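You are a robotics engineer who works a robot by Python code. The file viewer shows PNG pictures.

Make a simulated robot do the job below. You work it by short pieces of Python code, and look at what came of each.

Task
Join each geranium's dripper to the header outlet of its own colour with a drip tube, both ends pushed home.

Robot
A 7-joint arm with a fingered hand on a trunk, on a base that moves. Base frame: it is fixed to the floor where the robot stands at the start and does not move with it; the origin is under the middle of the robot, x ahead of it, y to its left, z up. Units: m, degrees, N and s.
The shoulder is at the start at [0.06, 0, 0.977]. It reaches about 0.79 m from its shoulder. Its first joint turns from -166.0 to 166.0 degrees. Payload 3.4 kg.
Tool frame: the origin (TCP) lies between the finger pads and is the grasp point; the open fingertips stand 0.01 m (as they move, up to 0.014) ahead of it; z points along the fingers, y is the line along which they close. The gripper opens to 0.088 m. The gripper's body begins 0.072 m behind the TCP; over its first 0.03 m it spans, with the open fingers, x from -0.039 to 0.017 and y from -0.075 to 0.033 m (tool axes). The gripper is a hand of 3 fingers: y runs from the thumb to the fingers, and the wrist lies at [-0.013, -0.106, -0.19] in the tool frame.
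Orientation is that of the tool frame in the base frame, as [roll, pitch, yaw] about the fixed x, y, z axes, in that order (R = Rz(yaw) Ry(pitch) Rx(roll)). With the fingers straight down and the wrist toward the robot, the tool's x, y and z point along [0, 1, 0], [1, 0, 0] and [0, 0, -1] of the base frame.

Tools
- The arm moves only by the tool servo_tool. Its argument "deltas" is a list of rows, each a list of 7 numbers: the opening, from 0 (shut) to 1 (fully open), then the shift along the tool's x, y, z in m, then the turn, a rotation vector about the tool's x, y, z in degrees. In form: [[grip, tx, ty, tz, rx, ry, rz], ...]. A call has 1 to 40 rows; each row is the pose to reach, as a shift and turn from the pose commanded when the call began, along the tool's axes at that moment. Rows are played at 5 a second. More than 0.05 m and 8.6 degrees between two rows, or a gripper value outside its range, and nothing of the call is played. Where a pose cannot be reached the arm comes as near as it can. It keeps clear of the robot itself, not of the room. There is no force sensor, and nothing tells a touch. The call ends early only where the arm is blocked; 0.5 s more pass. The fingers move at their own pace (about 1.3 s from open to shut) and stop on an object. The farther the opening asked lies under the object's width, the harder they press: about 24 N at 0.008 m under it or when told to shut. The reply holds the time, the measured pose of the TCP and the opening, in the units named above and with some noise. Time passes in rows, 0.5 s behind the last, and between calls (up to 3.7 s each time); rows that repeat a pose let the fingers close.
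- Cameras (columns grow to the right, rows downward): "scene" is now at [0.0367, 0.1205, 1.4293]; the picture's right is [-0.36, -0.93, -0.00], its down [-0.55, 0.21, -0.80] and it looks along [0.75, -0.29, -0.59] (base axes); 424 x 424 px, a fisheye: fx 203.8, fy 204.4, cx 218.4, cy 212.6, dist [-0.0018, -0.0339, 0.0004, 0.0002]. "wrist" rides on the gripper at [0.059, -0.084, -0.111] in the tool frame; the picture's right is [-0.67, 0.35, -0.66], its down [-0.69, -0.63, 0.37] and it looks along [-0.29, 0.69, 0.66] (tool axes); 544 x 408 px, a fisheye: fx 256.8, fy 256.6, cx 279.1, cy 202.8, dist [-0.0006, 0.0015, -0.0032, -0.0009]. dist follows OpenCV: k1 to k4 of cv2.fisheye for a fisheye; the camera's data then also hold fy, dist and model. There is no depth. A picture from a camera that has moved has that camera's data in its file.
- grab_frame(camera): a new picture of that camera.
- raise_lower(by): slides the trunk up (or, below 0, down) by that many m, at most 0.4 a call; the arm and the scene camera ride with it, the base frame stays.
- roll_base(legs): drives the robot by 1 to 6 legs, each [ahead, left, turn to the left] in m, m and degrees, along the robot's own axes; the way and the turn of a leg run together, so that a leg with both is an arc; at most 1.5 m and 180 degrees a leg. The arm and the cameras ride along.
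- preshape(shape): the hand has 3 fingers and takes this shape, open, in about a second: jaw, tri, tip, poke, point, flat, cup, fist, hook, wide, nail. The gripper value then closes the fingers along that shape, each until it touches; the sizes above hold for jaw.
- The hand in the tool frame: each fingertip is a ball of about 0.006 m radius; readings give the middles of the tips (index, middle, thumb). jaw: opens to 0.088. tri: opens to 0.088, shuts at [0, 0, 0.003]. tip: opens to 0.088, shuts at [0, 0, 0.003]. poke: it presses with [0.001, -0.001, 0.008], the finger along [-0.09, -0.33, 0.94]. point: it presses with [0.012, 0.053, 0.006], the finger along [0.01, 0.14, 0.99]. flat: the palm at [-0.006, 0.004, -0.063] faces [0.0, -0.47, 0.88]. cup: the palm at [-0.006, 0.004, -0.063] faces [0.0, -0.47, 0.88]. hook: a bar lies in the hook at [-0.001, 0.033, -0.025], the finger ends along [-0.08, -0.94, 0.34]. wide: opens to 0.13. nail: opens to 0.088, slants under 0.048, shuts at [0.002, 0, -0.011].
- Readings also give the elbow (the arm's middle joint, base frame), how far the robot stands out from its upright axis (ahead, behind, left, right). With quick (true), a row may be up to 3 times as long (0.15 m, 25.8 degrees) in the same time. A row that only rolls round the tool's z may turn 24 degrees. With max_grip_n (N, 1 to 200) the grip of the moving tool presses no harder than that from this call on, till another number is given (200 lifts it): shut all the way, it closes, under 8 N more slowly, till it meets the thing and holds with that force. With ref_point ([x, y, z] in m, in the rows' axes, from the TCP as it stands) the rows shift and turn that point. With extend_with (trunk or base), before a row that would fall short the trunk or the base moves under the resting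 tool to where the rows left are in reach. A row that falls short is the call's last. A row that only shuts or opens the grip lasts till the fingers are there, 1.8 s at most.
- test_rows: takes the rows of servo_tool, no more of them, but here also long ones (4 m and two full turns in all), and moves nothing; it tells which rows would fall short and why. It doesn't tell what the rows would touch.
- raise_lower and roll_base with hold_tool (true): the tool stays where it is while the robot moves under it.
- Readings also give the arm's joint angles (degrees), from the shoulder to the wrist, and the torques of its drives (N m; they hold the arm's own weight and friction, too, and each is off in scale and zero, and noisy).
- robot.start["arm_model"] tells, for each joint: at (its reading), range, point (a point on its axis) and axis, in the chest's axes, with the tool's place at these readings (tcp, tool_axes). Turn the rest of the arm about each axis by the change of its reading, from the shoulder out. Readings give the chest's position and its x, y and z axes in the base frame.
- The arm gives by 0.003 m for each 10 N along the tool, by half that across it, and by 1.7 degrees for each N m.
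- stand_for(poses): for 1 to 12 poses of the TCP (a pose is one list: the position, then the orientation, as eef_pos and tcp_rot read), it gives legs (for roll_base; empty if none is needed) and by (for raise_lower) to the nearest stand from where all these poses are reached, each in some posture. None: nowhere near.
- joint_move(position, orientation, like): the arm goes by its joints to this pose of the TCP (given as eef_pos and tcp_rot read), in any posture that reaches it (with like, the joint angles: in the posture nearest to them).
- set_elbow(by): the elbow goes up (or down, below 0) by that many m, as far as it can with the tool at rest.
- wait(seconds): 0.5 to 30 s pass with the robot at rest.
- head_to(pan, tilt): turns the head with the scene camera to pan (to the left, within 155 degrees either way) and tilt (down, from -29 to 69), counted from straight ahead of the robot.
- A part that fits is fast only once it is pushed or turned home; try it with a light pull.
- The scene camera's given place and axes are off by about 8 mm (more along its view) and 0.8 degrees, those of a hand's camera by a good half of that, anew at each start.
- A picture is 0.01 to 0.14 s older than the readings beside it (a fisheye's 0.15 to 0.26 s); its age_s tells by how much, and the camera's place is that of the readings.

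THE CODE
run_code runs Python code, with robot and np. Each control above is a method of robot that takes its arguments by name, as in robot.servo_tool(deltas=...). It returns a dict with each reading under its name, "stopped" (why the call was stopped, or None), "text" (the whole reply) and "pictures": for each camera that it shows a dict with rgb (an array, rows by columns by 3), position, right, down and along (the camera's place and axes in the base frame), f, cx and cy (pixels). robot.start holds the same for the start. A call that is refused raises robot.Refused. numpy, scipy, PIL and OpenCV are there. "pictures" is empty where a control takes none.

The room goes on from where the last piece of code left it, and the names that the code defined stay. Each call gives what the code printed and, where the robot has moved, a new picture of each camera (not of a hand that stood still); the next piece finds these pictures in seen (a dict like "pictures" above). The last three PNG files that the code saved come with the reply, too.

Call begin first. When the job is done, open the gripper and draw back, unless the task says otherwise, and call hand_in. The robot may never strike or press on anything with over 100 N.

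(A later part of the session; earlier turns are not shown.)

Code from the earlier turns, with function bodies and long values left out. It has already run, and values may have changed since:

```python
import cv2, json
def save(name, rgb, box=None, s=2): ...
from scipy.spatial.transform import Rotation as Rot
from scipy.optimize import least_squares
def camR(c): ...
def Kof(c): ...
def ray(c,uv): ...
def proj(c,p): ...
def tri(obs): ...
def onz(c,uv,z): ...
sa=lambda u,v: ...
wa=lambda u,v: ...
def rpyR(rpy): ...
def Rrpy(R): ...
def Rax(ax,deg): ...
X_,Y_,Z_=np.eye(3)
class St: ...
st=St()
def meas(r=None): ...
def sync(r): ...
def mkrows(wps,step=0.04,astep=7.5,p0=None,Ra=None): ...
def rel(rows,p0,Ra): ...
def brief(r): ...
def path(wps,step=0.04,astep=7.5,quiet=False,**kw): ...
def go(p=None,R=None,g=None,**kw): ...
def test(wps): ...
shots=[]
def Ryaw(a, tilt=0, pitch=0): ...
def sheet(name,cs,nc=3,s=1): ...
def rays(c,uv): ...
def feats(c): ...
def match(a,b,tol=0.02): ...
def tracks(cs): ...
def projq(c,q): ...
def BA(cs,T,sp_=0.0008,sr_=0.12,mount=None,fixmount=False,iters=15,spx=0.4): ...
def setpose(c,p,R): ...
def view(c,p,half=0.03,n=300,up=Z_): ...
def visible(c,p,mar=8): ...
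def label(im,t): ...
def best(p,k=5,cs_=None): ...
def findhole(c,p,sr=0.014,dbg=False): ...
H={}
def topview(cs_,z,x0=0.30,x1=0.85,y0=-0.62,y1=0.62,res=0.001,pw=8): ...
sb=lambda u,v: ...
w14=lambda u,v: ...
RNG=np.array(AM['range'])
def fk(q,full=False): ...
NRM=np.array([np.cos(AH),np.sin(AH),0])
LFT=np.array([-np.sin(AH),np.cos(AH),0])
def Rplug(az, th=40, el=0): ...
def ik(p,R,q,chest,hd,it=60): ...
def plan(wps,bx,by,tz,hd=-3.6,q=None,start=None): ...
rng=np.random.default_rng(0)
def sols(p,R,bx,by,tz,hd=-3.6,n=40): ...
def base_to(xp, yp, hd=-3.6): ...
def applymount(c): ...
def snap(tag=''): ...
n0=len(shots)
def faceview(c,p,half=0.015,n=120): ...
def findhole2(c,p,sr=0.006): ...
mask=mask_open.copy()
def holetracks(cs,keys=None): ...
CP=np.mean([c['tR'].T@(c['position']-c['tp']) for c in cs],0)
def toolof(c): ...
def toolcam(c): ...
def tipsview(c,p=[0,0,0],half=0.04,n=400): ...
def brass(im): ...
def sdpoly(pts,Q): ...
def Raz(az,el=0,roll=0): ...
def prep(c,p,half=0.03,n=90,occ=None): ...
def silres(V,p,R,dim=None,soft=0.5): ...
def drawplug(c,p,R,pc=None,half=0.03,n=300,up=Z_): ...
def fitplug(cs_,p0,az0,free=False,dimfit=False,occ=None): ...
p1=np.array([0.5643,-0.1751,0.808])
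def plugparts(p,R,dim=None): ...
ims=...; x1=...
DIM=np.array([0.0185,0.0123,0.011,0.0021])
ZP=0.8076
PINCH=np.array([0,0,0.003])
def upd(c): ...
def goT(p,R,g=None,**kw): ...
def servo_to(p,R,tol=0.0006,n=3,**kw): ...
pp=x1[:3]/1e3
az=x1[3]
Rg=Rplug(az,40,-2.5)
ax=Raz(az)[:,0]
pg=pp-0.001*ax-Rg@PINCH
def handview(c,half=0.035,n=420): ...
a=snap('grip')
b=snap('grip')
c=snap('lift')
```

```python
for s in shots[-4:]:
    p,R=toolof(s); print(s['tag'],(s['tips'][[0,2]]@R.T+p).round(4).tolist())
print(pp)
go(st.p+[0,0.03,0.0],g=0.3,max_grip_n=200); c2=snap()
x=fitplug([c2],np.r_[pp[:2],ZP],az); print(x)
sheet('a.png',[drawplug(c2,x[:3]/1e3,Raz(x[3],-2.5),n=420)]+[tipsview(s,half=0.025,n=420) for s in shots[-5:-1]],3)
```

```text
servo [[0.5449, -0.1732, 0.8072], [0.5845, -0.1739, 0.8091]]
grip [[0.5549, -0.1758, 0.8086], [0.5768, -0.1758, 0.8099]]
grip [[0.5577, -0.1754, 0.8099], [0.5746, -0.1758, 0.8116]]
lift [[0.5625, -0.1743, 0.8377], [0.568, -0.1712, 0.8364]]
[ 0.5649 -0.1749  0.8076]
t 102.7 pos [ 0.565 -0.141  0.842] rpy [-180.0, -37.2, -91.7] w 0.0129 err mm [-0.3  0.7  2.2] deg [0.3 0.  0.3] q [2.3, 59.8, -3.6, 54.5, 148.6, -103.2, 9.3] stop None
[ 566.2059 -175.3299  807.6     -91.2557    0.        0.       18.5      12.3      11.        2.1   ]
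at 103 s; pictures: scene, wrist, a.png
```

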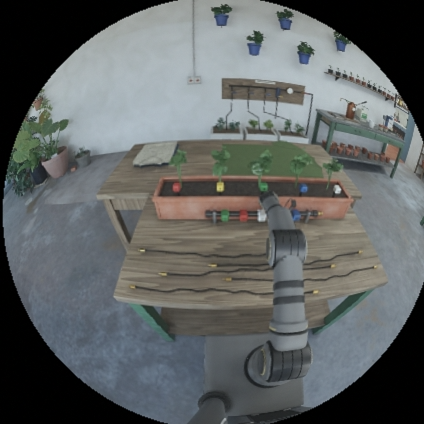

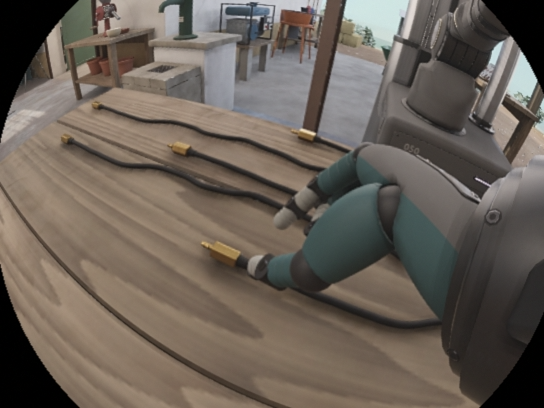

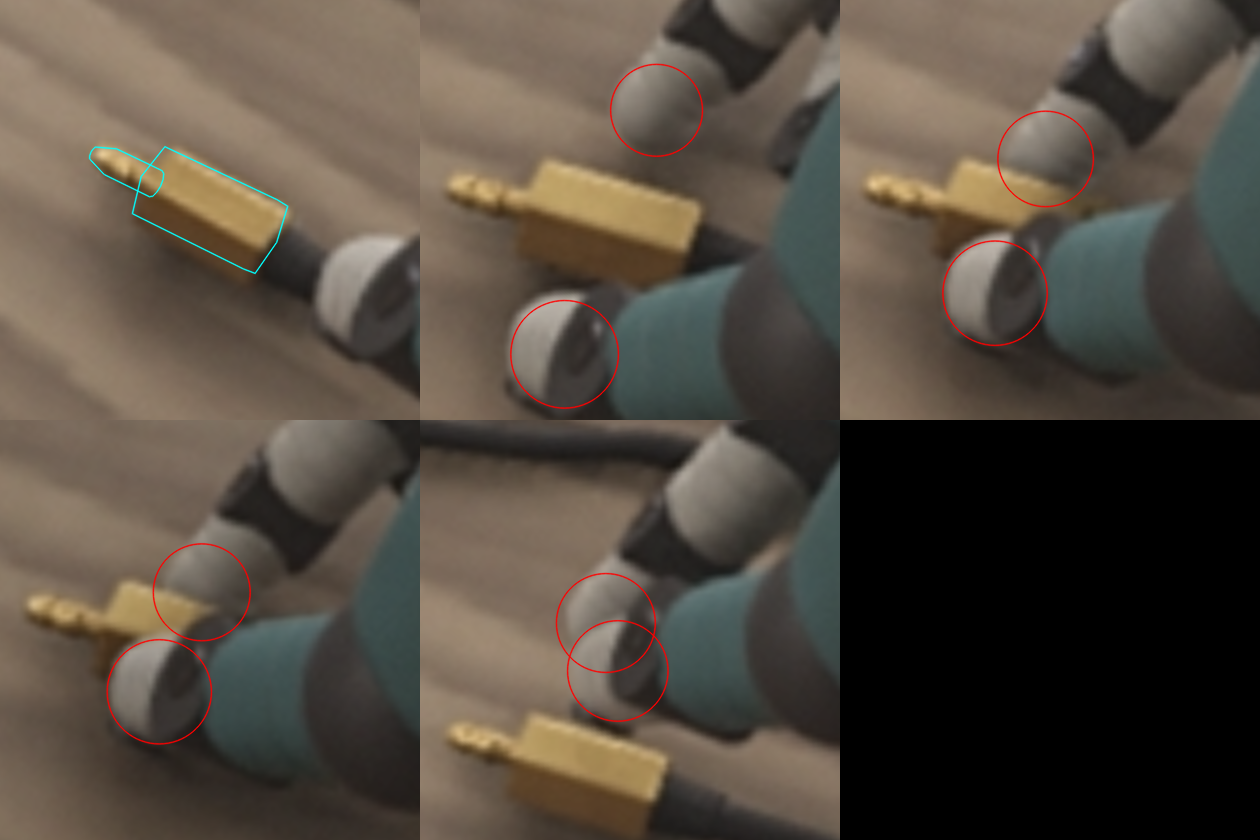

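```python
def wtips(s):
    p,R=toolof(s); return (s['tips']@R.T+p)
def showtips(s): print(s['tag'],'w',s['w'],'tool',(s['tips'][[0,2]]*1e3).round(1).tolist(),'world',(wtips(s)[[0,2]]*1e3).round(1).tolist())
pp=np.array([0.5662,-0.1753,0.8065]); az=-91.3; Rg=Rplug(az,38); ax=Raz(az)[:,0]
pg=pp-0.001*ax-Rg@PINCH
go(pg+[0,0,0.025],Rg,0.3); upd(snap())
c=servo_to(pg+[0,0,0.006],Rg,n=2)
print(st.last['joint torques'])
go(st.p-[0,0,0.008],step=0.003); s0=snap('down'); showtips(s0); print(st.last['joint torques'])
go(g=0.0,max_grip_n=5); a=snap('grip'); showtips(a)
b=snap('grip'); showtips(b)
go(st.p+[0,0,0.03],step=0.008); c=snap('lift'); showtips(c)
sheet('a.png',[tipsview(s,half=0.025) for s in (s0,a,b,c)],4)
```

```text
t 104.0 pos [ 0.5668 -0.1701  0.8338] rpy [179.8, -37.7, -91.1] w 0.0245 err mm [ 0.5  2.4 -0.1] deg [0.3 0.2 0.1] q [5.0, 62.5, -4.3, 51.1, 146.8, -101.9, 6.3] stop None
  servo err [-0.7  1.5 -1.4] [-0.34 -0.34  0.03] read [ 0.7  0.3 -1.2]
  servo err [-0.1 -0.3  1.3] [0.22 0.21 0.09] read [ 0.4 -0.7  1. ]
[-0.3, -13.38, -0.71, -3.91, -0.39, -0.39, -0.02]
t 107.9 pos [ 0.5658 -0.1723  0.81  ] rpy [-180.0, -38.1, -91.2] w 0.0264 err mm [-1.4  1.8  3.5] deg [-0.3 -0.2  0.2] q [5.4, 65.4, -3.7, 50.7, 146.6, -99.9, 7.9] stop None
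down w 0.0272 tool [[0.0, 19.2, 3.0], [1.4, -20.5, 2.1]] world [[547.9, -174.8, 808.4], [587.6, -176.3, 810.0]]
[-0.35, -10.56, 0.33, -2.3, 0.61, 0.28, -0.18]
t 109.2 pos [ 0.5656 -0.1716  0.8101] rpy [179.8, -37.9, -91.2] w 0.0121 err mm [-1.6  2.5  3.6] deg [-0.1 -0.   0.1] q [5.4, 65.4, -3.8, 50.7, 146.5, -100.1, 7.9] stop None
grip w 0.0037 tool [[0.5, 10.1, 5.1], [1.2, -10.4, 2.7]] world [[555.7, -176.4, 807.7], [576.3, -175.9, 809.9]]
grip w 0.0046 tool [[1.0, 10.6, 4.0], [1.2, -9.9, 2.4]] world [[555.1, -176.1, 808.8], [575.6, -175.7, 810.1]]
t 111.7 pos [ 0.5654 -0.1716  0.8364] rpy [180.0, -37.8, -91.2] w 0.0 err mm [-1.8  2.5 -0.1] deg [ 0.  -0.2  0.2] q [5.5, 61.9, -3.5, 51.8, 146.0, -101.9, 6.4] stop None
lift w 0.0 tool [[2.8, 1.5, 3.3], [-0.3, -6.4, 1.3]] world [[564.2, -177.0, 836.3], [572.2, -173.5, 835.9]]
at 112 s; pictures: scene, wrist, a.png
```

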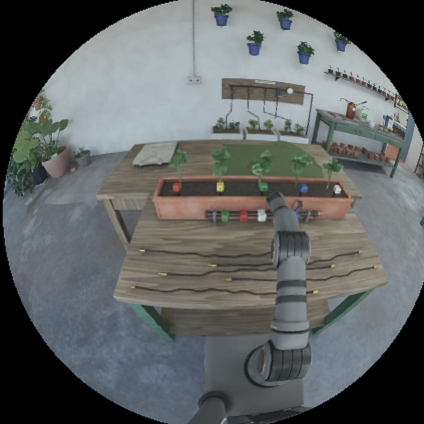

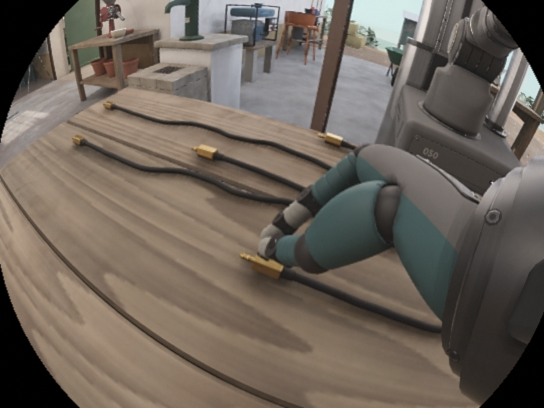

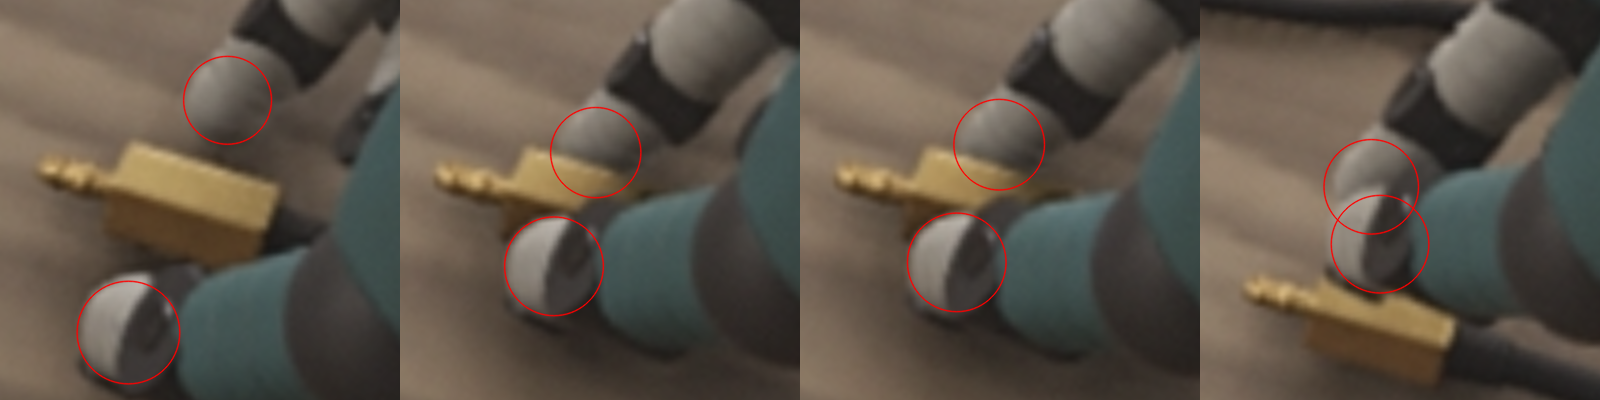

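```python
go(st.p+[0,0.035,0.005],g=0.3,max_grip_n=200)
r=robot.preshape(shape='nail'); st.g=1.0; go(g=0.27); c2=snap()
showtips(c2)
x=fitplug([c2],np.r_[pp[:2],ZP],az); print(x)
test([(pp+[0,0,0.03],Rplug(az,20)),(pp+[0,0,-0.01],Rplug(az,20)),(pp+[0,0,0.0],Rplug(az,0))])
sheet('a.png',[drawplug(c2,x[:3]/1e3,Raz(x[3],-2.5),n=420),tipsview(c2,[0,0,-0.01],half=0.04,n=420)],2)
```

```text
t 113.0 pos [ 0.5653 -0.1383  0.843 ] rpy [-180.0, -37.9, -91.1] w 0.0225 err mm [-1.9  0.8  1.5] deg [-0.1 -0.2  0.3] q [2.5, 59.0, -2.0, 56.0, 147.1, -103.0, 10.4] stop None
t 116.0 pos [ 0.5651 -0.1385  0.8429] rpy [179.8, -37.9, -91.0] w 0.0249 err mm [-2.1  0.6  1.4] deg [-0.1 -0.   0.3] q [2.6, 59.0, -2.0, 56.0, 147.1, -103.0, 10.4] stop None
 w 0.0249 tool [[1.7, 18.2, -12.0], [0.4, -19.6, -11.7]] world [[545.9, -132.6, 853.5], [583.7, -132.6, 852.4]]
[ 565.4067 -176.3042  807.6     -89.1904    0.        0.       18.5      12.3      11.        2.1   ]
every row is in reach
fingertips at the last pose, as now bent (base frame): [[0.547, -0.177, 0.818], [0.569, -0.167, 0.847], [0.584, -0.176, 0.819]]
at 117 s; pictures: scene, wrist, a.png
```

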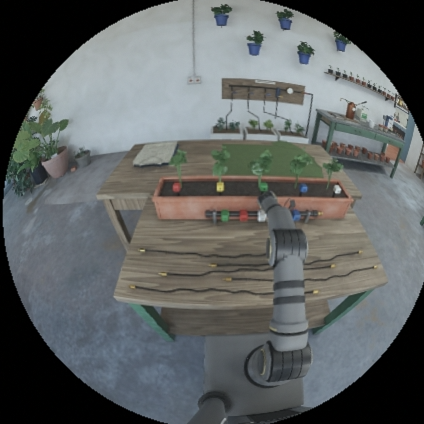

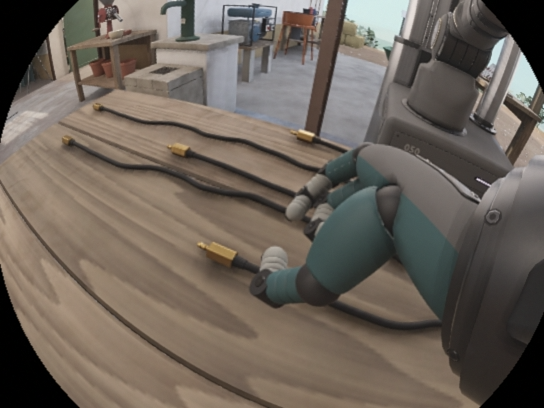

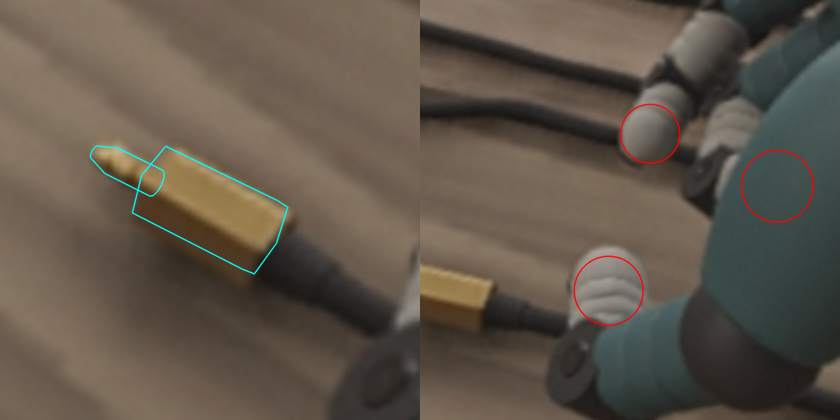

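```python
im=view(c2,x[:3]/1e3,0.03,420)[0]
for nm,(u,v) in dict(top=(230,205),side=(205,225),low=(200,247),shadow=(185,270),wood=(330,100),wood2=(60,360),barb=(115,160),tube=(320,285)).items(): print(nm,im[v-2:v+3,u-2:u+3].mean((0,1)))
def brass(im):
    f=im.astype(np.float32); R,G,B=f[...,0],f[...,1],f[...,2]
    return (0.35*R+0.65*G-B)/(0.5*(R+G)+8)
ims=[]
for s,p in ((c2,x[:3]/1e3),(shots[36],p1),(shots[14],p1),(shots[9],[0.497,0.38,0.808])):
    im=view(s,p,0.025,350)[0]; ims+=[im,cv2.applyColorMap((brass(im)*400).clip(0,255).astype(np.uint8),cv2.COLORMAP_TURBO)[...,::-1]]
sheet('a.png',ims,4)
```

```text
top [151.2  124.44  75.16]
side [88.04 61.64 33.  ]
low [78.4  56.36 35.92]
shadow [55.52 47.52 39.4 ]
wood [112.6   96.68  84.36]
wood2 [119.36 102.64  87.16]
barb [174.12 147.28  98.96]
tube [35.88 32.96 31.88]
at 117 s; pictures: a.png
```

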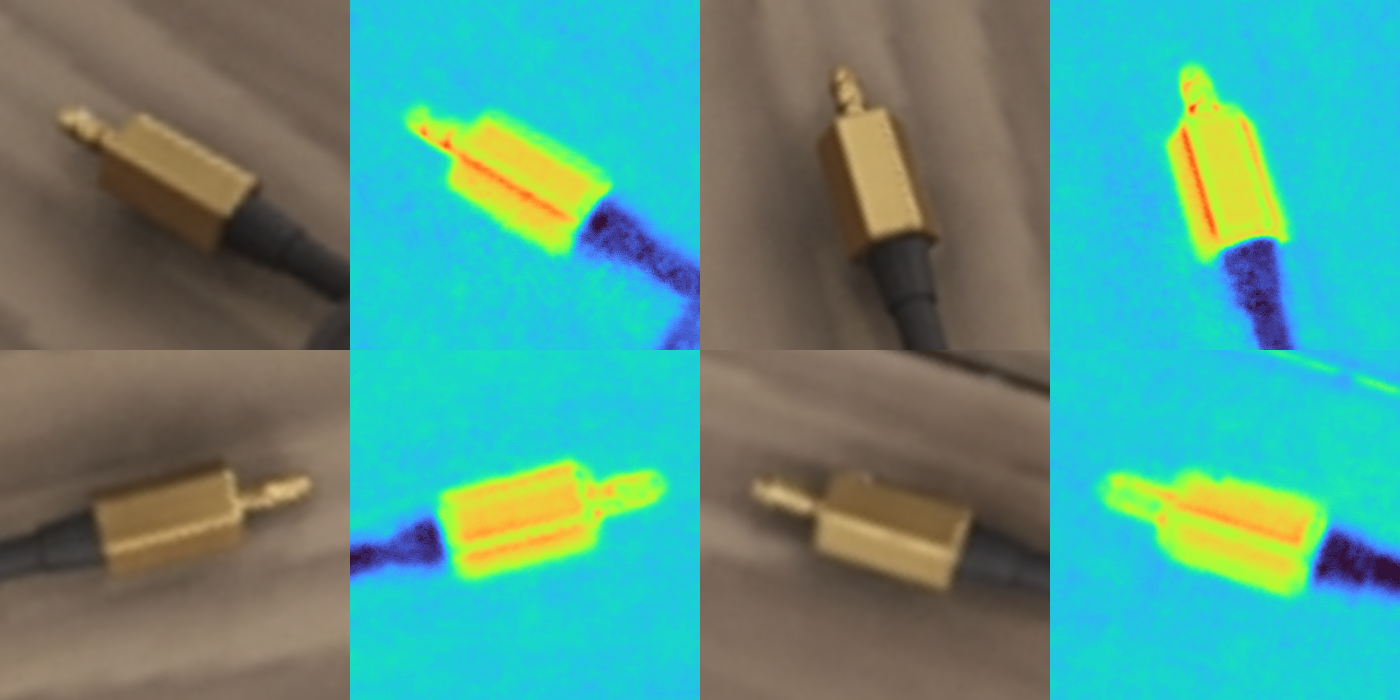

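```python
def prep(c,p,half=0.03,n=90,occ=None):
    im,topx,toimg=view(c,p,half,n); b=brass(im)
    e=dict(c); e['rgb']=(mask if occ is None else occ); mk=view(e,p,half,n)[0]>128
    Y,X=np.mgrid[:n,:n]
    return dict(im=im,topx=topx,t=np.clip((b-0.235)/(0.40-0.235),0,1)[mk],Q=np.c_[X[mk],Y[mk]].astype(float),s=n/(2*half),px=np.linalg.norm(c['position']-p)/257*n/(2*half))
ims=[]
for k,az_,p,ids in (('1R',-91,p1,[14,15,16,35,36,32]),('2L',88,[0.5298,0.1934,0.808],[5,11,7,12,6]),('4L',85,[0.4667,0.1433,0.808],[5,11,12,6,13])):
    b=[shots[i] for i in ids]
    xx_=fitplug(b,p,az_,True,True); print(k,np.round(xx_,2))
    if k=='1R': x1=xx_
DIM=x1[6:]/1e3
sheet('a.png',[drawplug(shots[i],x1[:3]/1e3,Raz(*x1[3:6]),half=0.025,n=350) for i in [14,16,35,36,32]]+[view(shots[10],[0.497,0.38,0.808],0.025,350)[0]],3)
```

```text
1R [ 565.43 -174.88  806.91  -92.92   -1.7     0.     17.55   12.6    10.12    2.12]
2L [530.47 193.76 806.68  86.35   0.91   0.    18.87  12.8   10.35   1.28]
4L [467.42 143.54 807.57  83.94  -4.47   0.    18.92  12.2   10.67   1.24]
at 117 s; pictures: a.png
```

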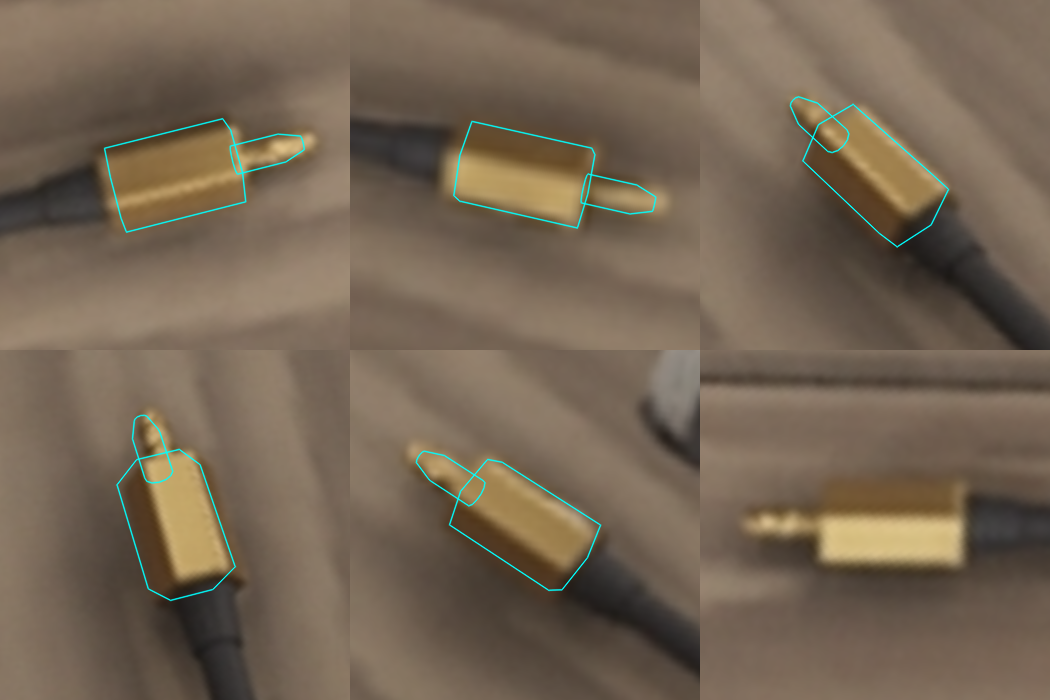

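```python
def prep(c,p,half=0.03,n=90,occ=None):
    im,topx,toimg=view(c,p,half,n); b=brass(im)
    e=dict(c); e['rgb']=(mask if occ is None else occ); mk=view(e,p,half,n)[0]>128
    Y,X=np.mgrid[:n,:n]
    return dict(im=im,topx=topx,t=np.clip((b-0.24)/(0.35-0.24),0,1)[mk],Q=np.c_[X[mk],Y[mk]].astype(float),s=n/(2*half),px=np.linalg.norm(c['position']-p)/257*n/(2*half))
def fitdim(b,x0):
    Vs=[prep(c,x0[:3]/1e3+0.004*Raz(x0[3])[:,0],0.025,80) for c in b]
    def f(y):
        off=y[10:].reshape(-1,3)
        return np.concatenate([silres(V,(y[:3]+o)/1e3,Raz(*y[3:6]),y[6:10]/1e3,0.35) for V,o in zip(Vs,off)]+[off.ravel()/0.5])
    return least_squares(f,np.r_[x0[:6],20,13.5,11,2,np.zeros(3*len(b))],max_nfev=15).x
ids=[14,16,35,36,32]; y=fitdim([shots[i] for i in ids],x1); print(np.round(y,2))
DIM=y[6:10]/1e3
sheet('a.png',[drawplug(shots[i],(y[:3]+o)/1e3,Raz(*y[3:6]),half=0.025,n=350) for i,o in zip(ids,y[10:].reshape(-1,3))],5)
print(np.round(fitdim([shots[i] for i in [5,11,7,12,6]],np.array([530.47,193.76,806.68,86.35,0,0])),2))
```

```text
[ 565.43 -174.9   806.83  -93.89   -1.03   -4.39   18.03   13.01   10.44    2.51    0.11    0.33    0.3    -0.02    0.56    0.29    0.19   -0.27   -0.42
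   -0.86   -0.17   -0.09    0.57   -0.45   -0.07]
[530.36 193.62 806.76  87.08  -0.12  11.76  19.39  13.76  10.1    2.16   0.12   0.05  -0.1   -0.45   0.06  -0.13  -0.09  -0.34   0.19   0.19   0.32   0.06
   0.23  -0.09  -0.02]
at 117 s; pictures: a.png
```

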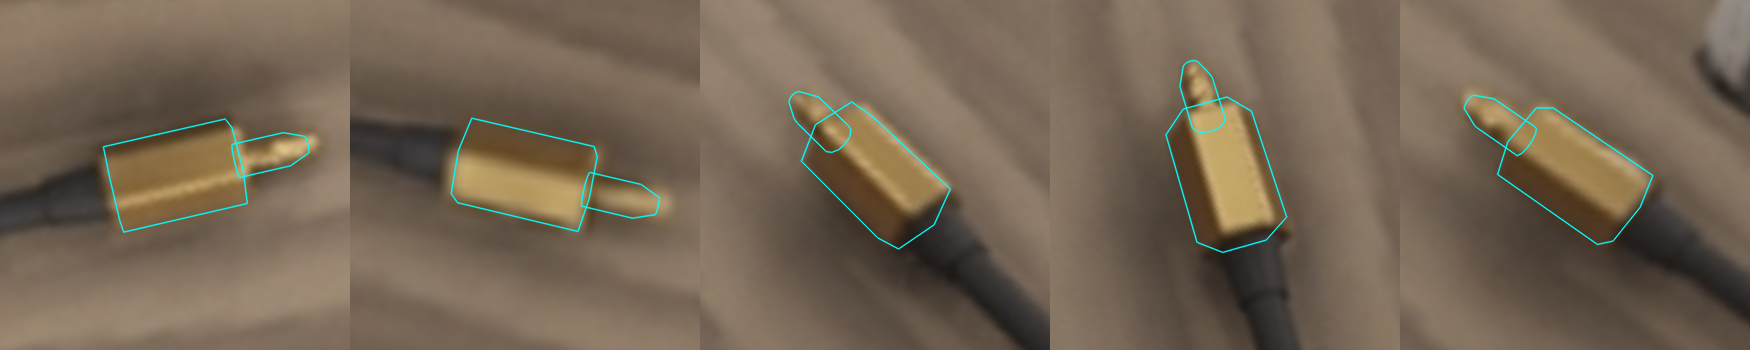

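```python
DIM=np.array([0.020,0.0135,0.011,0.0021]); ZP=0.8067
def bootpts(p,R):
    a=np.linspace(0,2*np.pi,12,endpoint=False); ring=lambda x,rr:np.c_[np.full(12,x),rr*np.cos(a),rr*np.sin(a)]
    return np.vstack([ring(-0.0102,0.0048),ring(-0.02,0.0036)])@R.T+p
_prep=prep
def prep(c,p,half=0.03,n=90,occ=None):
    V=_prep(c,p,half,n,occ); V['cam']=c['position']; return V
def silres(V,p,R,dim=None,soft=0.5):
    sd=np.min([sdpoly(V['topx'](P_),V['Q']) for P_ in plugparts(p,R,dim)],0)
    if (V['cam']-p)@R[:,0]<-0.01: sd=np.maximum(sd,-sdpoly(V['topx'](bootpts(p,R)),V['Q']))
    return 1/(1+np.exp(np.clip(sd/(soft*V['px']),-30,30)))-V['t']
x=fitplug([c2],np.r_[pp[:2],ZP],az); print(x)
pp=x[:3]/1e3; az=x[3]; ax=Raz(az)[:,0]
PN=np.array([0.0015,0,-0.011])
Rg=Rplug(az,20); pg=pp-0.001*ax-Rg@PN
go(pg+[0,0,0.03],Rg,0.27); s=snap(); upd(s)
c=servo_to(pg+[0,0,0.008],Rg,n=2); showtips(c); print(st.last['joint torques'])
for dz in (0.004,0.002,0.002,0.002):
    go(st.p-[0,0,dz],quiet=True); s0=snap('down'); showtips(s0); print('   ',((toolof(s0)[0]-st.p-st.dp)*1e3).round(1),st.last['joint torques'])
sheet('a.png',[drawplug(c2,pp,Raz(az),n=400),tipsview(s0,[0,0,-0.01],half=0.035)],2)
```

```text
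[ 566.1593 -175.0226  806.7     -91.7276    0.        0.       20.       13.5      11.        2.1   ]
t 117.7 pos [ 0.5649 -0.1753  0.8258] rpy [-179.6, -19.9, -91.7] w 0.0249 err mm [-1.2  1.1 -0.1] deg [ 0.1 -0.4  0.2] q [13.8, 63.2, 2.7, 45.1, 152.8, -104.7, -6.0] stop None
  servo err [ 0.2  2.3 -0.1] [-0.06  0.22  0.08] read [ 1.1  2.9 -0.1]
  servo err [-0.   0.1  0.4] [-0.08  0.2   0.11] read [ 0.5  0.7 -0.7]
servo w 0.0249 tool [[1.7, 18.2, -12.0], [0.4, -19.6, -11.7]] world [[548.0, -173.3, 816.2], [585.8, -173.2, 815.3]]
[-0.3, -13.58, 0.06, -4.04, -0.27, -0.37, -0.01]
down w 0.0249 tool [[1.7, 18.2, -12.0], [0.4, -19.6, -11.7]] world [[547.7, -173.2, 812.4], [585.5, -173.1, 811.5]]
    [-0.3  0.1  0.2] [-0.24, -13.53, 0.04, -4.13, -0.27, -0.37, -0.01]
down w 0.0249 tool [[1.7, 18.2, -12.0], [0.4, -19.6, -11.7]] world [[547.4, -174.0, 809.7], [585.2, -174.0, 808.8]]
    [-0.6 -0.7 -0.5] [-0.14, -13.0, -0.05, -4.42, -0.32, -0.41, -0.05]
down w 0.024 tool [[1.7, 18.2, -12.0], [0.9, -17.8, -12.0]] world [[548.5, -173.4, 807.9], [584.5, -173.7, 807.5]]
    [ 0.5 -0.2 -0.3] [-0.1, -12.5, 0.07, -4.09, -0.21, -0.37, -0.04]
down w 0.0242 tool [[1.7, 18.2, -12.0], [1.9, -18.5, -11.2]] world [[548.7, -173.2, 808.5], [585.4, -174.7, 807.8]]
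    [0.8 0.1 2.4] [0.52, -11.25, 0.01, -2.78, -0.07, 0.12, -0.06]
at 124 s; pictures: scene, wrist, a.png
```

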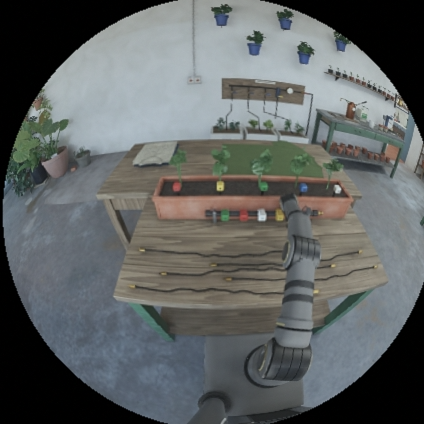

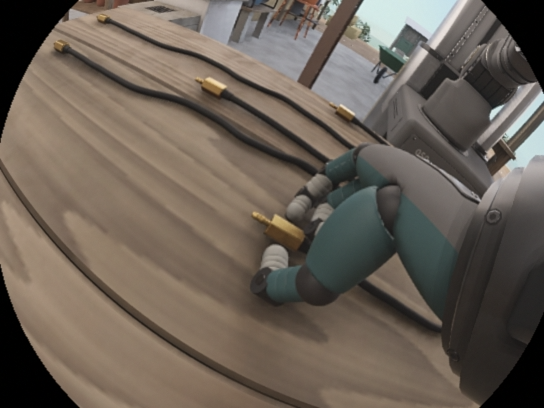

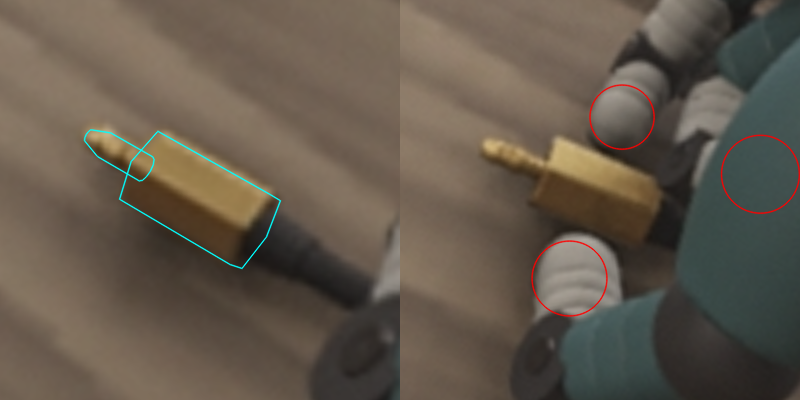

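```python
go(st.p+[0,0,0.001],quiet=True)
go(g=0.0,max_grip_n=5); a=snap('grip'); showtips(a)
go(st.p+[0,0,0.03],step=0.008); b=snap('lift'); showtips(b)
robot.wait(seconds=3); c=snap('lift'); showtips(c)
sheet('a.png',[tipsview(s,[0,0,-0.01],half=0.03) for s in (a,b,c)],3)
```

```text
t 125.6 pos [ 0.5657 -0.1753  0.7956] rpy [180.0, -20.0, -91.7] w 0.012 err mm [-0.9  1.6  1.3] deg [-0.1 -0.2  0.2] q [15.0, 67.4, 6.2, 43.2, 149.9, -103.6, -4.1] stop None
grip w 0.0105 tool [[3.2, 9.2, -11.2], [2.5, -13.4, -12.4]] world [[557.2, -175.6, 806.0], [579.8, -175.2, 806.9]]
t 127.5 pos [ 0.5659 -0.1758  0.8238] rpy [179.8, -20.0, -91.8] w 0.0083 err mm [-0.7  1.1 -0.5] deg [-0.1  0.   0. ] q [15.3, 64.5, 6.5, 43.2, 149.4, -106.3, -5.4] stop None
lift w 0.0083 tool [[3.0, 7.9, -10.0], [2.5, -13.4, -12.4]] world [[558.2, -177.3, 834.3], [579.6, -176.6, 836.3]]
lift w 0.0083 tool [[3.0, 7.9, -10.0], [1.9, -13.5, -12.6]] world [[558.2, -177.3, 834.3], [579.7, -176.0, 836.3]]
at 132 s; pictures: scene, wrist, a.png
```

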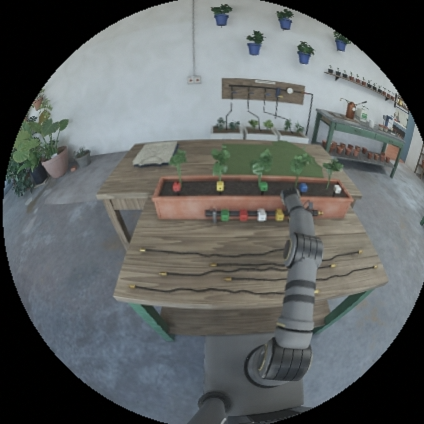

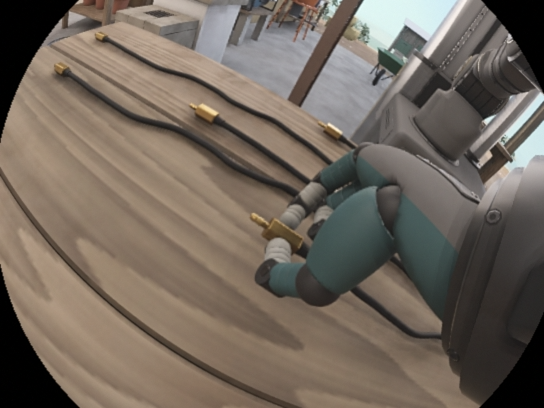

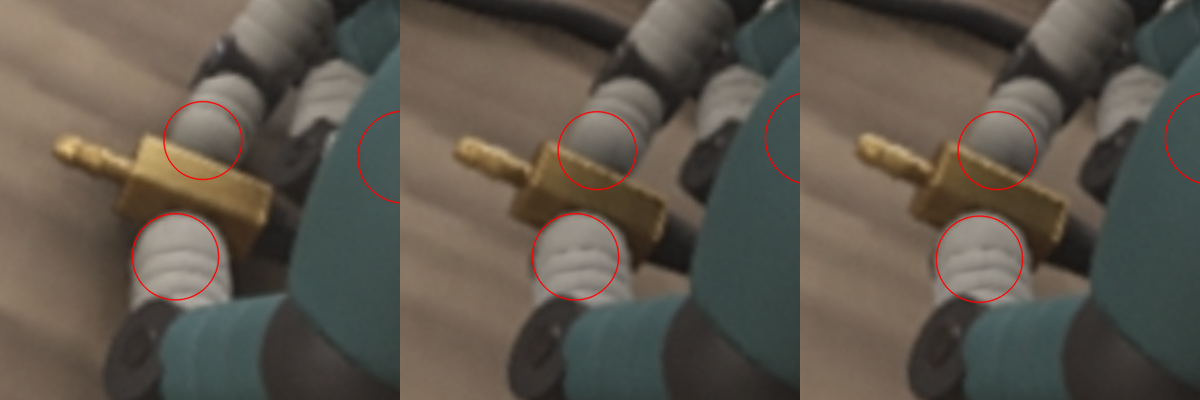

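```python
def handocc(c):
    e=toolcam(c); occ=np.full((408,544),255,np.uint8)
    t=c['tips'][2]
    for q,rad in ((t,0.0072),(t+[0,-0.005,-0.001],0.008),(t+[0,-0.012,-0.003],0.009)):
        uv=proj(e,q); cv2.circle(occ,(int(uv[0]*16),int(uv[1]*16)),int(16*260*rad/np.linalg.norm(q-CP)),0,-1,8,4)
    cv2.fillPoly(occ,[np.array([[302,262],[304,240],[320,215],[350,195],[400,180],[400,320],[300,320]])],0)
    return occ
def Rin(pitch,yaw,roll):
    # plug axes in the tool frame: pitch toward tool z, yaw toward tool y
    return Rax(Y_,-pitch)@Rax(Z_,yaw)@Rax(X_,roll)
def fithand(c,x0=None,th=20,yaw0=None,y0=None,show=True):
    e=toolcam(c); occ=handocc(c); mid=c['tips'][[0,2]].mean(0)*1e3; dv=(c['tips'][0]-c['tips'][2]); dv/=np.linalg.norm(dv)
    x=np.r_[mid,th,0,30] if x0 is None else np.array(x0,float); ray_=(mid/1e3-CP); ray_/=np.linalg.norm(ray_)
    for soft,half in ((2,0.035),(0.4,0.026)):
        V=prep(e,x[:3]/1e3+0.005*Rin(*x[3:])[:,0],half,80,occ)
        def f(y):
            R=Rin(*y[3:]); 
            pr=[((y[:3]-mid)@dv if y0 is None else y[1]-y0)/0.15,(np.degrees(R[:,0]@dv) if yaw0 is None else y[4]-yaw0)/0.6,(y[5]-30)/8]
            return np.r_[silres(V,y[:3]/1e3,R,None,soft),pr]
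        s=least_squares(f,x,max_nfev=25); x=s.x
    R=Rin(*x[3:]); tip=x[:3]+R[:,0]*(DIM[0]/2+DIM[2])*1e3
    if show: print('inhand c',x[:3].round(1),'pitch,yaw,roll',x[3:].round(1),'tip',tip.round(1),'mid',mid.round(1),'cost',round(s.cost,1))
    return x
def drawhand(c,x,half=0.025,n=400): return drawplug(toolcam(c),x[:3]/1e3,Rin(*x[3:]),pc=x[:3]/1e3+0.006*Rin(*x[3:])[:,0],half=half,n=n,up=np.array([0.342,0,-0.94]))
xa=fithand(a); xb=fithand(b); xc=fithand(c)
xt=fitplug([a],pp,az,occ=handocc(a)); pt,Rt=toolof(a); print('table-based',xt[:4],Rt.T@(xt[:3]/1e3-pt)*1e3,Rt.T@Raz(xt[3])[:,0])
path([(st.p,st.R,0.0)]*3,max_grip_n=12); robot.wait(seconds=2); d=snap('12N'); showtips(d); xd=fithand(d)
sheet('a.png',[drawhand(a,xa),drawhand(c,xc),drawhand(d,xd)],3)
```

```text
inhand c [  2.4  -2.  -11.5] pitch,yaw,roll [19.5 -2.4 49.7] tip [22.2 -2.9 -4.5] mid [  2.8  -2.1 -11.8] cost 16.9
inhand c [ 1.8 -2.8 -9.9] pitch,yaw,roll [13.4 -2.5 48.5] tip [22.2 -3.7 -5.1] mid [  2.8  -2.8 -11.2] cost 23.6
inhand c [  1.8  -2.9 -10. ] pitch,yaw,roll [10.  -3.9 49.7] tip [22.5 -4.3 -6.4] mid [  2.4  -2.8 -11.3] cost 20.7
table-based [ 569.7201 -175.3686  806.7     -92.6828] [  2.8844  -3.3067 -12.0823] [0.9385 0.0179 0.3448]
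t 133.2 pos [ 0.5659 -0.1758  0.8236] rpy [179.8, -20.0, -91.8] w 0.0076 err mm [-0.7  1.1 -0.7] deg [-0.1  0.   0. ] q [15.3, 64.4, 6.5, 43.3, 149.4, -106.3, -5.4] stop None
12N w 0.0071 tool [[2.4, 8.6, -10.0], [3.2, -12.5, -12.4]] world [[557.5, -176.7, 834.1], [578.6, -177.3, 836.5]]
inhand c [ 1.8 -2.2 -9. ] pitch,yaw,roll [12.8  1.  48.2] tip [22.2 -1.8 -4.3] mid [  2.8  -2.  -11.2] cost 16.1
at 136 s; pictures: scene, wrist, a.png
```

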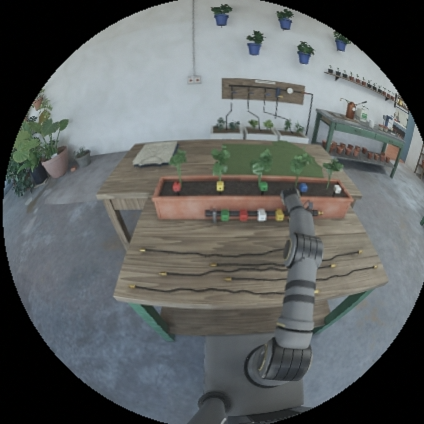

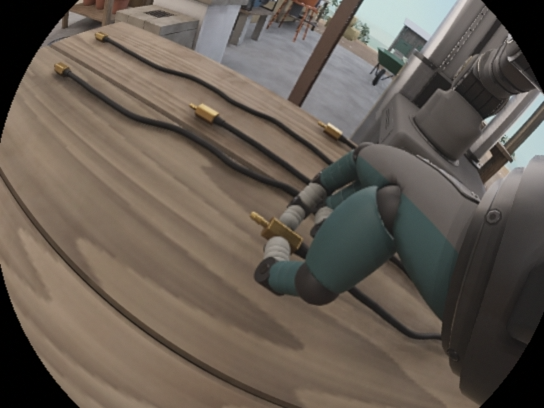

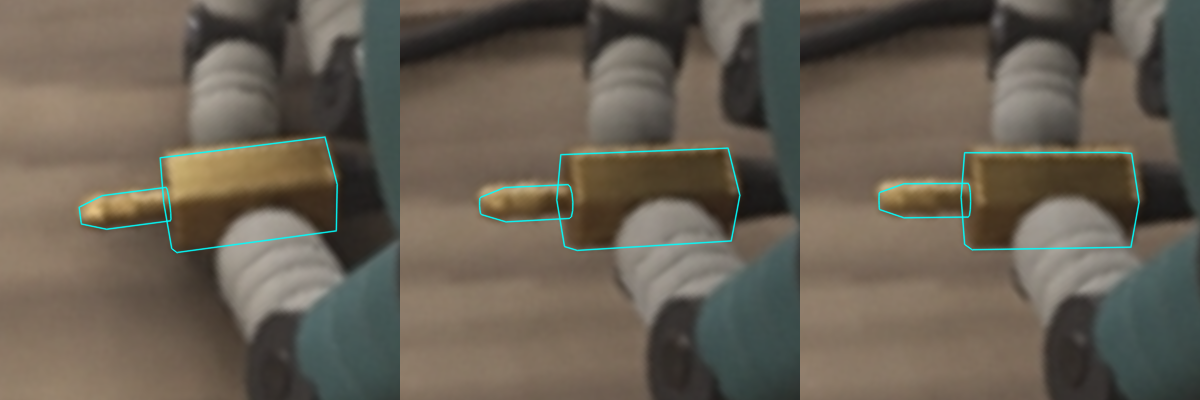

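```python
def toolfor(x,tip,az=-3.6,roll=0,el=0):
    # tool pose that puts the barb tip at `tip`, pointing to azimuth az; roll turns the hand about the plug's axis
    a=Rin(*x[3:])[:,0]; tp=x[:3]/1e3+a*(DIM[0]/2+DIM[2])
    yv=Y_-a*a[1]; yv/=np.linalg.norm(yv); Mt=np.stack([a,yv,np.cross(a,yv)],1)
    W=Raz(az,el,roll)@np.diag([1,-1,-1.]); R=W@Mt.T
    return np.array(tip)-R@tp,R
p,R=toolfor(xd,H['oG']-0.07*NRM+[0,0,0.01])
L=[(st.p+[0,0.02,0.04],st.R),([0.59,0.0,0.88],Rplug(-50,15)),(p,R),toolfor(xd,H['oG']+0.011*NRM)]
rr=test(L)
if 'every row' in rr['text']:
    path([(p_,R_,0.0) for p_,R_ in L[:3]],step=0.02,astep=4)
    e=snap('standoff'); showtips(e); xe=fithand(e,xd)
    sc=robot.grab_frame(camera='scene')['pictures']['scene']
    sheet('a.png',[drawhand(e,xe),view(sc,st.p+[0,0.05,0.08],0.2,400)[0]],2)
```

```text
every row is in reach
fingertips at the last pose, as now bent (base frame): [[0.716, 0.127, 0.853], [0.698, 0.138, 0.888], [0.716, 0.148, 0.855]]
t 142.2 pos [0.6348 0.1395 0.8514] rpy [179.7, -13.1, -2.5] w 0.0071 err mm [-0.4 -0.3  0.1] deg [-0.3 -0.3  0. ] q [-9.6, 43.6, 26.3, 77.6, 123.5, -81.5, -36.4] stop None
standoff w 0.0071 tool [[3.2, 6.8, -11.3], [1.9, -12.6, -12.8]] world [[635.6, 130.8, 865.2], [634.9, 150.3, 866.4]]
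inhand c [  2.   -3.  -10.2] pitch,yaw,roll [12.1 -4.6 45.6] tip [22.4 -4.6 -5.8] mid [  2.6  -2.9 -12. ] cost 11.3
at 143 s; pictures: scene, wrist, a.png
```

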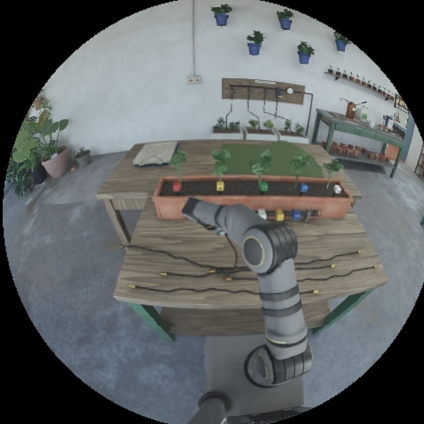

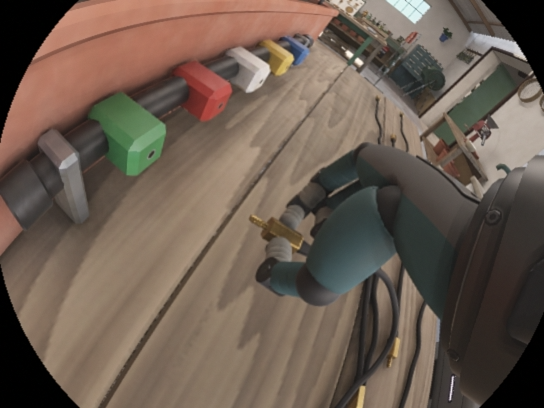

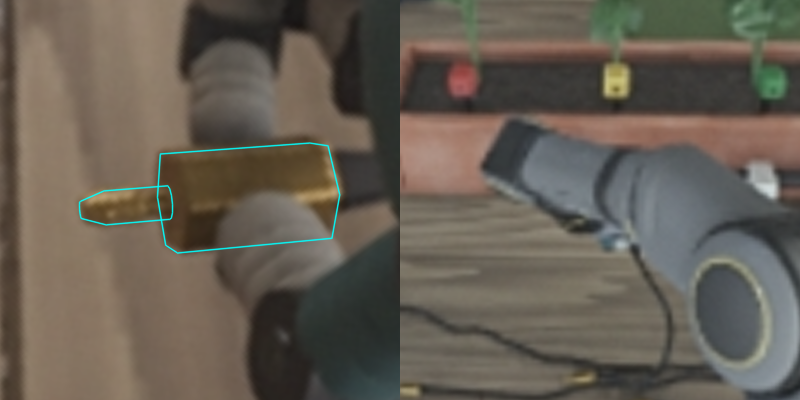

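```python
save('a.png',sc['rgb'],(100,160,400,320),4)
# planter rim: project candidate lines into two views
def drawline(c,im,topx,xp,z,col):
    pts=np.array([xp*NRM+y*LFT+z*Z_ for y in np.linspace(-0.3,0.4,30)]); cv2.polylines(im,[(topx(pts)*16).astype(np.int32)],False,col,1,cv2.LINE_AA,4)
ims=[]
for s in (shots[5],shots[6],shots[n0+1],e):
    im,topx,_=view(s,0.755*NRM+0.2*LFT+0.92*Z_,0.06,400)
    drawline(s,im,topx,0.755,0.93,(0,255,255)); drawline(s,im,topx,0.755,0.91,(0,255,0)); ims.append(im)
sheet('b.png',ims,4)
```

```text
at 143 s; pictures: a.png, b.png
```

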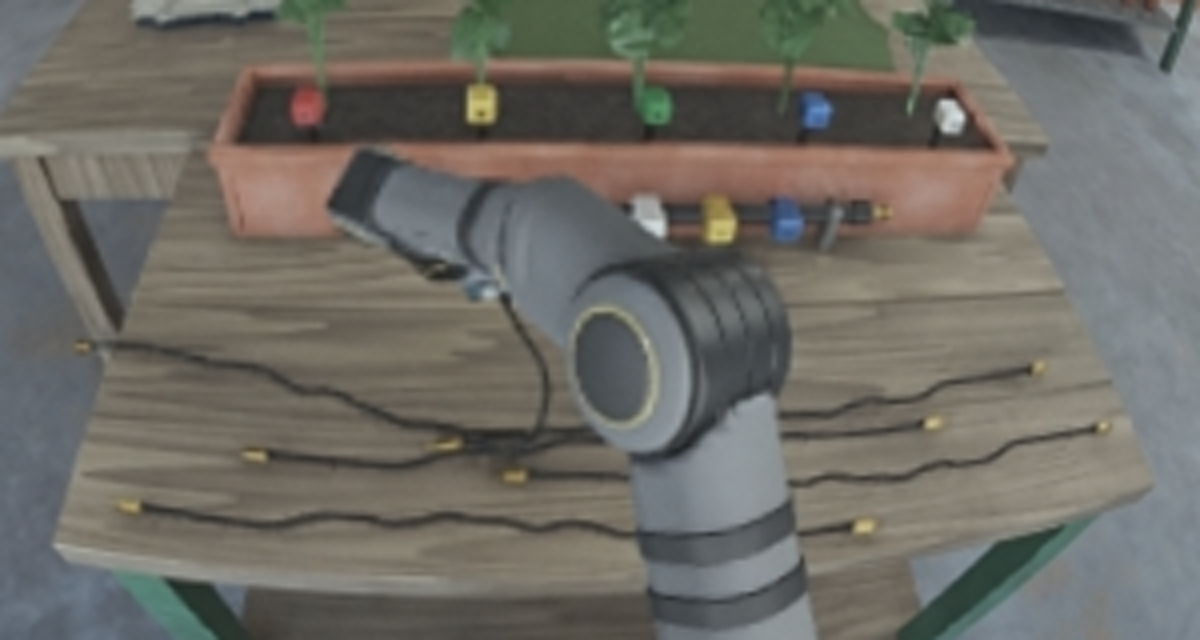

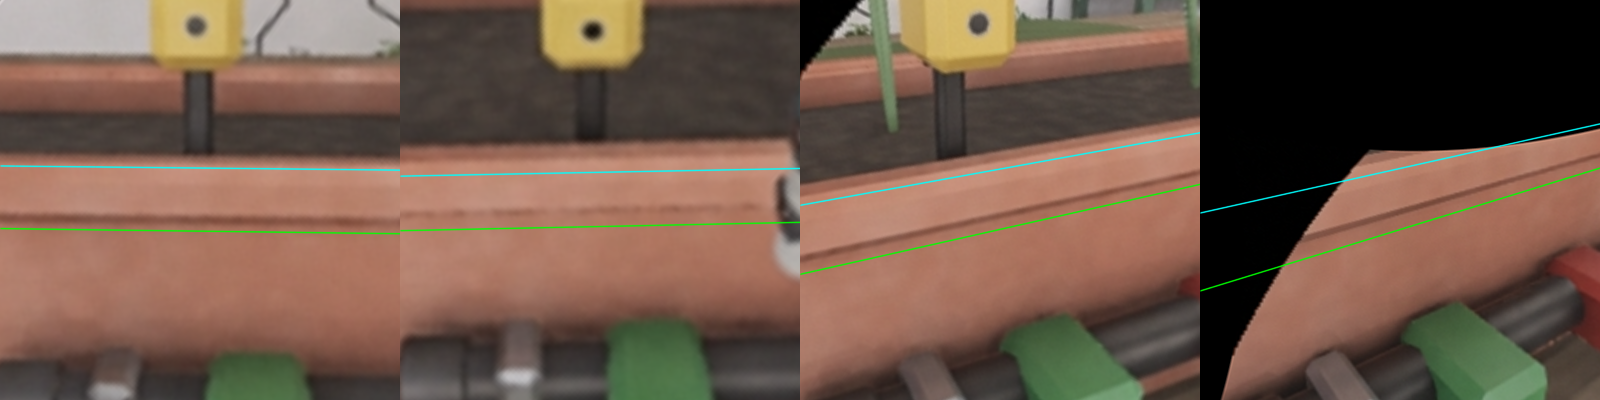

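```python
xh=xe.copy(); xh[3:5]=[13,-1]
L=[toolfor(xh,H['oR']-0.06*NRM+[0,0,0.01],roll=10),toolfor(xh,H['oY']-0.055*NRM+[0,0,0.0],roll=25),toolfor(xh,H['oY']+0.011*NRM,roll=25)]
rr=test(L)
if 'every row' in rr['text']:
    path([(p_,R_,0.0) for p_,R_ in L[:2]],step=0.02,astep=4)
    e=snap('standoff'); showtips(e); xe=fithand(e,xd)
    sc=robot.grab_frame(camera='scene')['pictures']['scene']
    sheet('a.png',[drawhand(e,xe),view(toolcam(e),xe[:3]/1e3+[0.005,0,0],0.022,400,np.array([0.342,0,-0.94]))[0]],2)
```

```text
every row is in reach
fingertips at the last pose, as now bent (base frame): [[0.701, -0.112, 0.847], [0.682, -0.117, 0.882], [0.701, -0.094, 0.857]]
t 146.6 pos [ 0.6353 -0.0955  0.8399] rpy [-154.5, -11.4, -10.1] w 0.0 err mm [-0.8  1.3  0.5] deg [-0.  -0.1 -0. ] q [34.9, 37.8, 31.5, 85.7, 142.7, -53.8, -72.5] stop None
standoff w 0.0 tool [[3.7, 2.3, -11.4], [2.2, -6.6, -12.7]] world [[635.9, -102.9, 850.4], [634.8, -95.1, 855.1]]
inhand c [-8.4 -2.5  3.5] pitch,yaw,roll [-55.9   1.5  30. ] tip [  3.4  -2.  -13.9] mid [  3.   -2.2 -12. ] cost 68.5
at 147 s; pictures: scene, wrist, a.png
```

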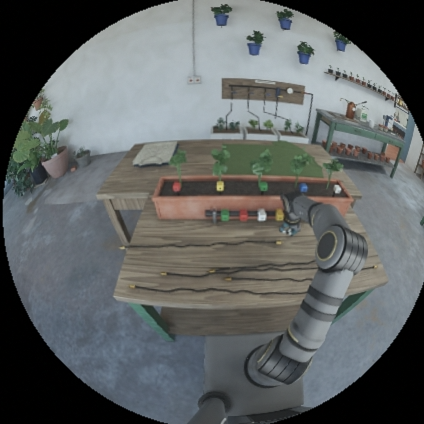

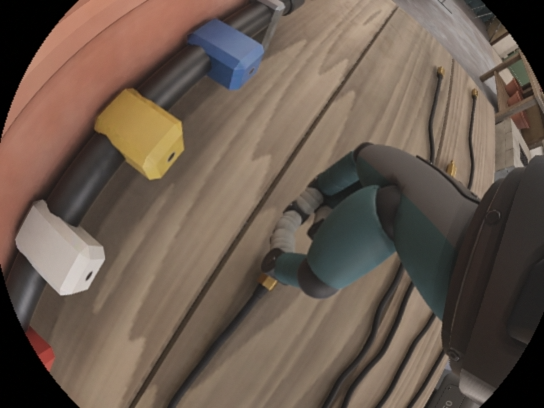

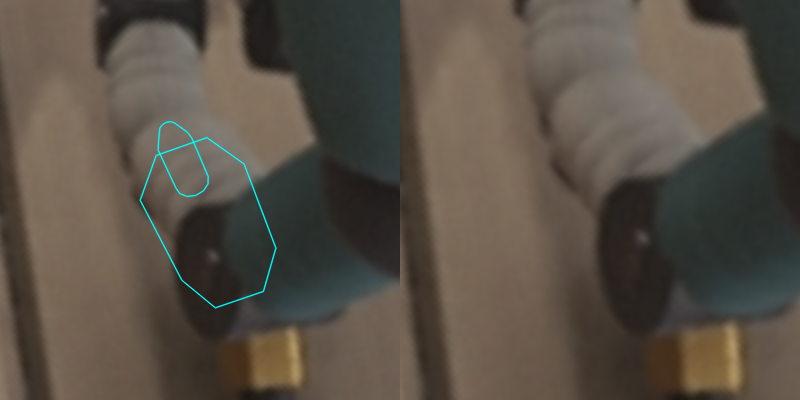

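```python
go(st.p+[-0.03,0,0.06],g=0.3,max_grip_n=200)
go([0.52,-0.02,1.02],Rplug(-10,25))
r=base_to(0.07,0.40)
def chest(): return np.array(st.last['chest position']),st.last['robot x, y, heading'][2]
def bestposture(seq,n=24,sign=None):
    ch,hd=chest(); out=[]
    for i in range(n):
        q=rng.uniform([-80,0,-50,40,-150,-100,-150],[80,60,50,120,150,100,150])
        q,e=ik(np.array(seq[0][0],float),seq[0][1],q,ch,hd,80)
        if e>2e-4 or abs(q[2])>60 or q[1]<-20 or (sign and q[5]*sign<0): continue
        q1=q.copy(); mg=99; qs=[q1]
        for (pa,Ra),(pb,Rb) in zip(seq[:-1],seq[1:]):
            for pp_,RR_,_ in mkrows([(np.array(pb,float),Rb,1)],0.06,12,np.array(pa,float),Ra):
                q,e=ik(pp_,RR_,q,ch,hd,30); mg=min(mg,np.min(np.minimum(q-RNG[:,0],RNG[:,1]-q))-e*5000)
            qs.append(q)
        out.append((min(mg,30)-0.15*abs(q1[2]),mg,qs))
    out.sort(key=lambda t:-t[0]); return out
sc=robot.grab_frame(camera='scene')['pictures']['scene']; save('a.png',sc['rgb'],(130,160,424,330),4)
```

```text
t 148.1 pos [ 0.6029 -0.0958  0.8988] rpy [-154.6, -11.6, -10.1] w 0.0263 err mm [-3.2  1.  -0.6] deg [-0.2 -0.2 -0.1] q [41.4, 26.5, 35.9, 91.5, 148.8, -57.7, -77.3] stop None
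t 149.6 pos [ 0.5175 -0.0189  1.0212] rpy [179.9, -25.5, -10.0] w 0.0269 err mm [-2.5  1.1  1.2] deg [-0.2 -0.5 -0. ] q [32.6, -10.1, 41.3, 113.4, 141.0, -67.3, -52.4] stop None
base [0.0964, 0.3951, -3.7] table frame 0.07140124235445366 0.4003733664846359 None chest [0.0976, 0.3957, 0.9768]
at 152 s; pictures: scene, wrist, a.png
```

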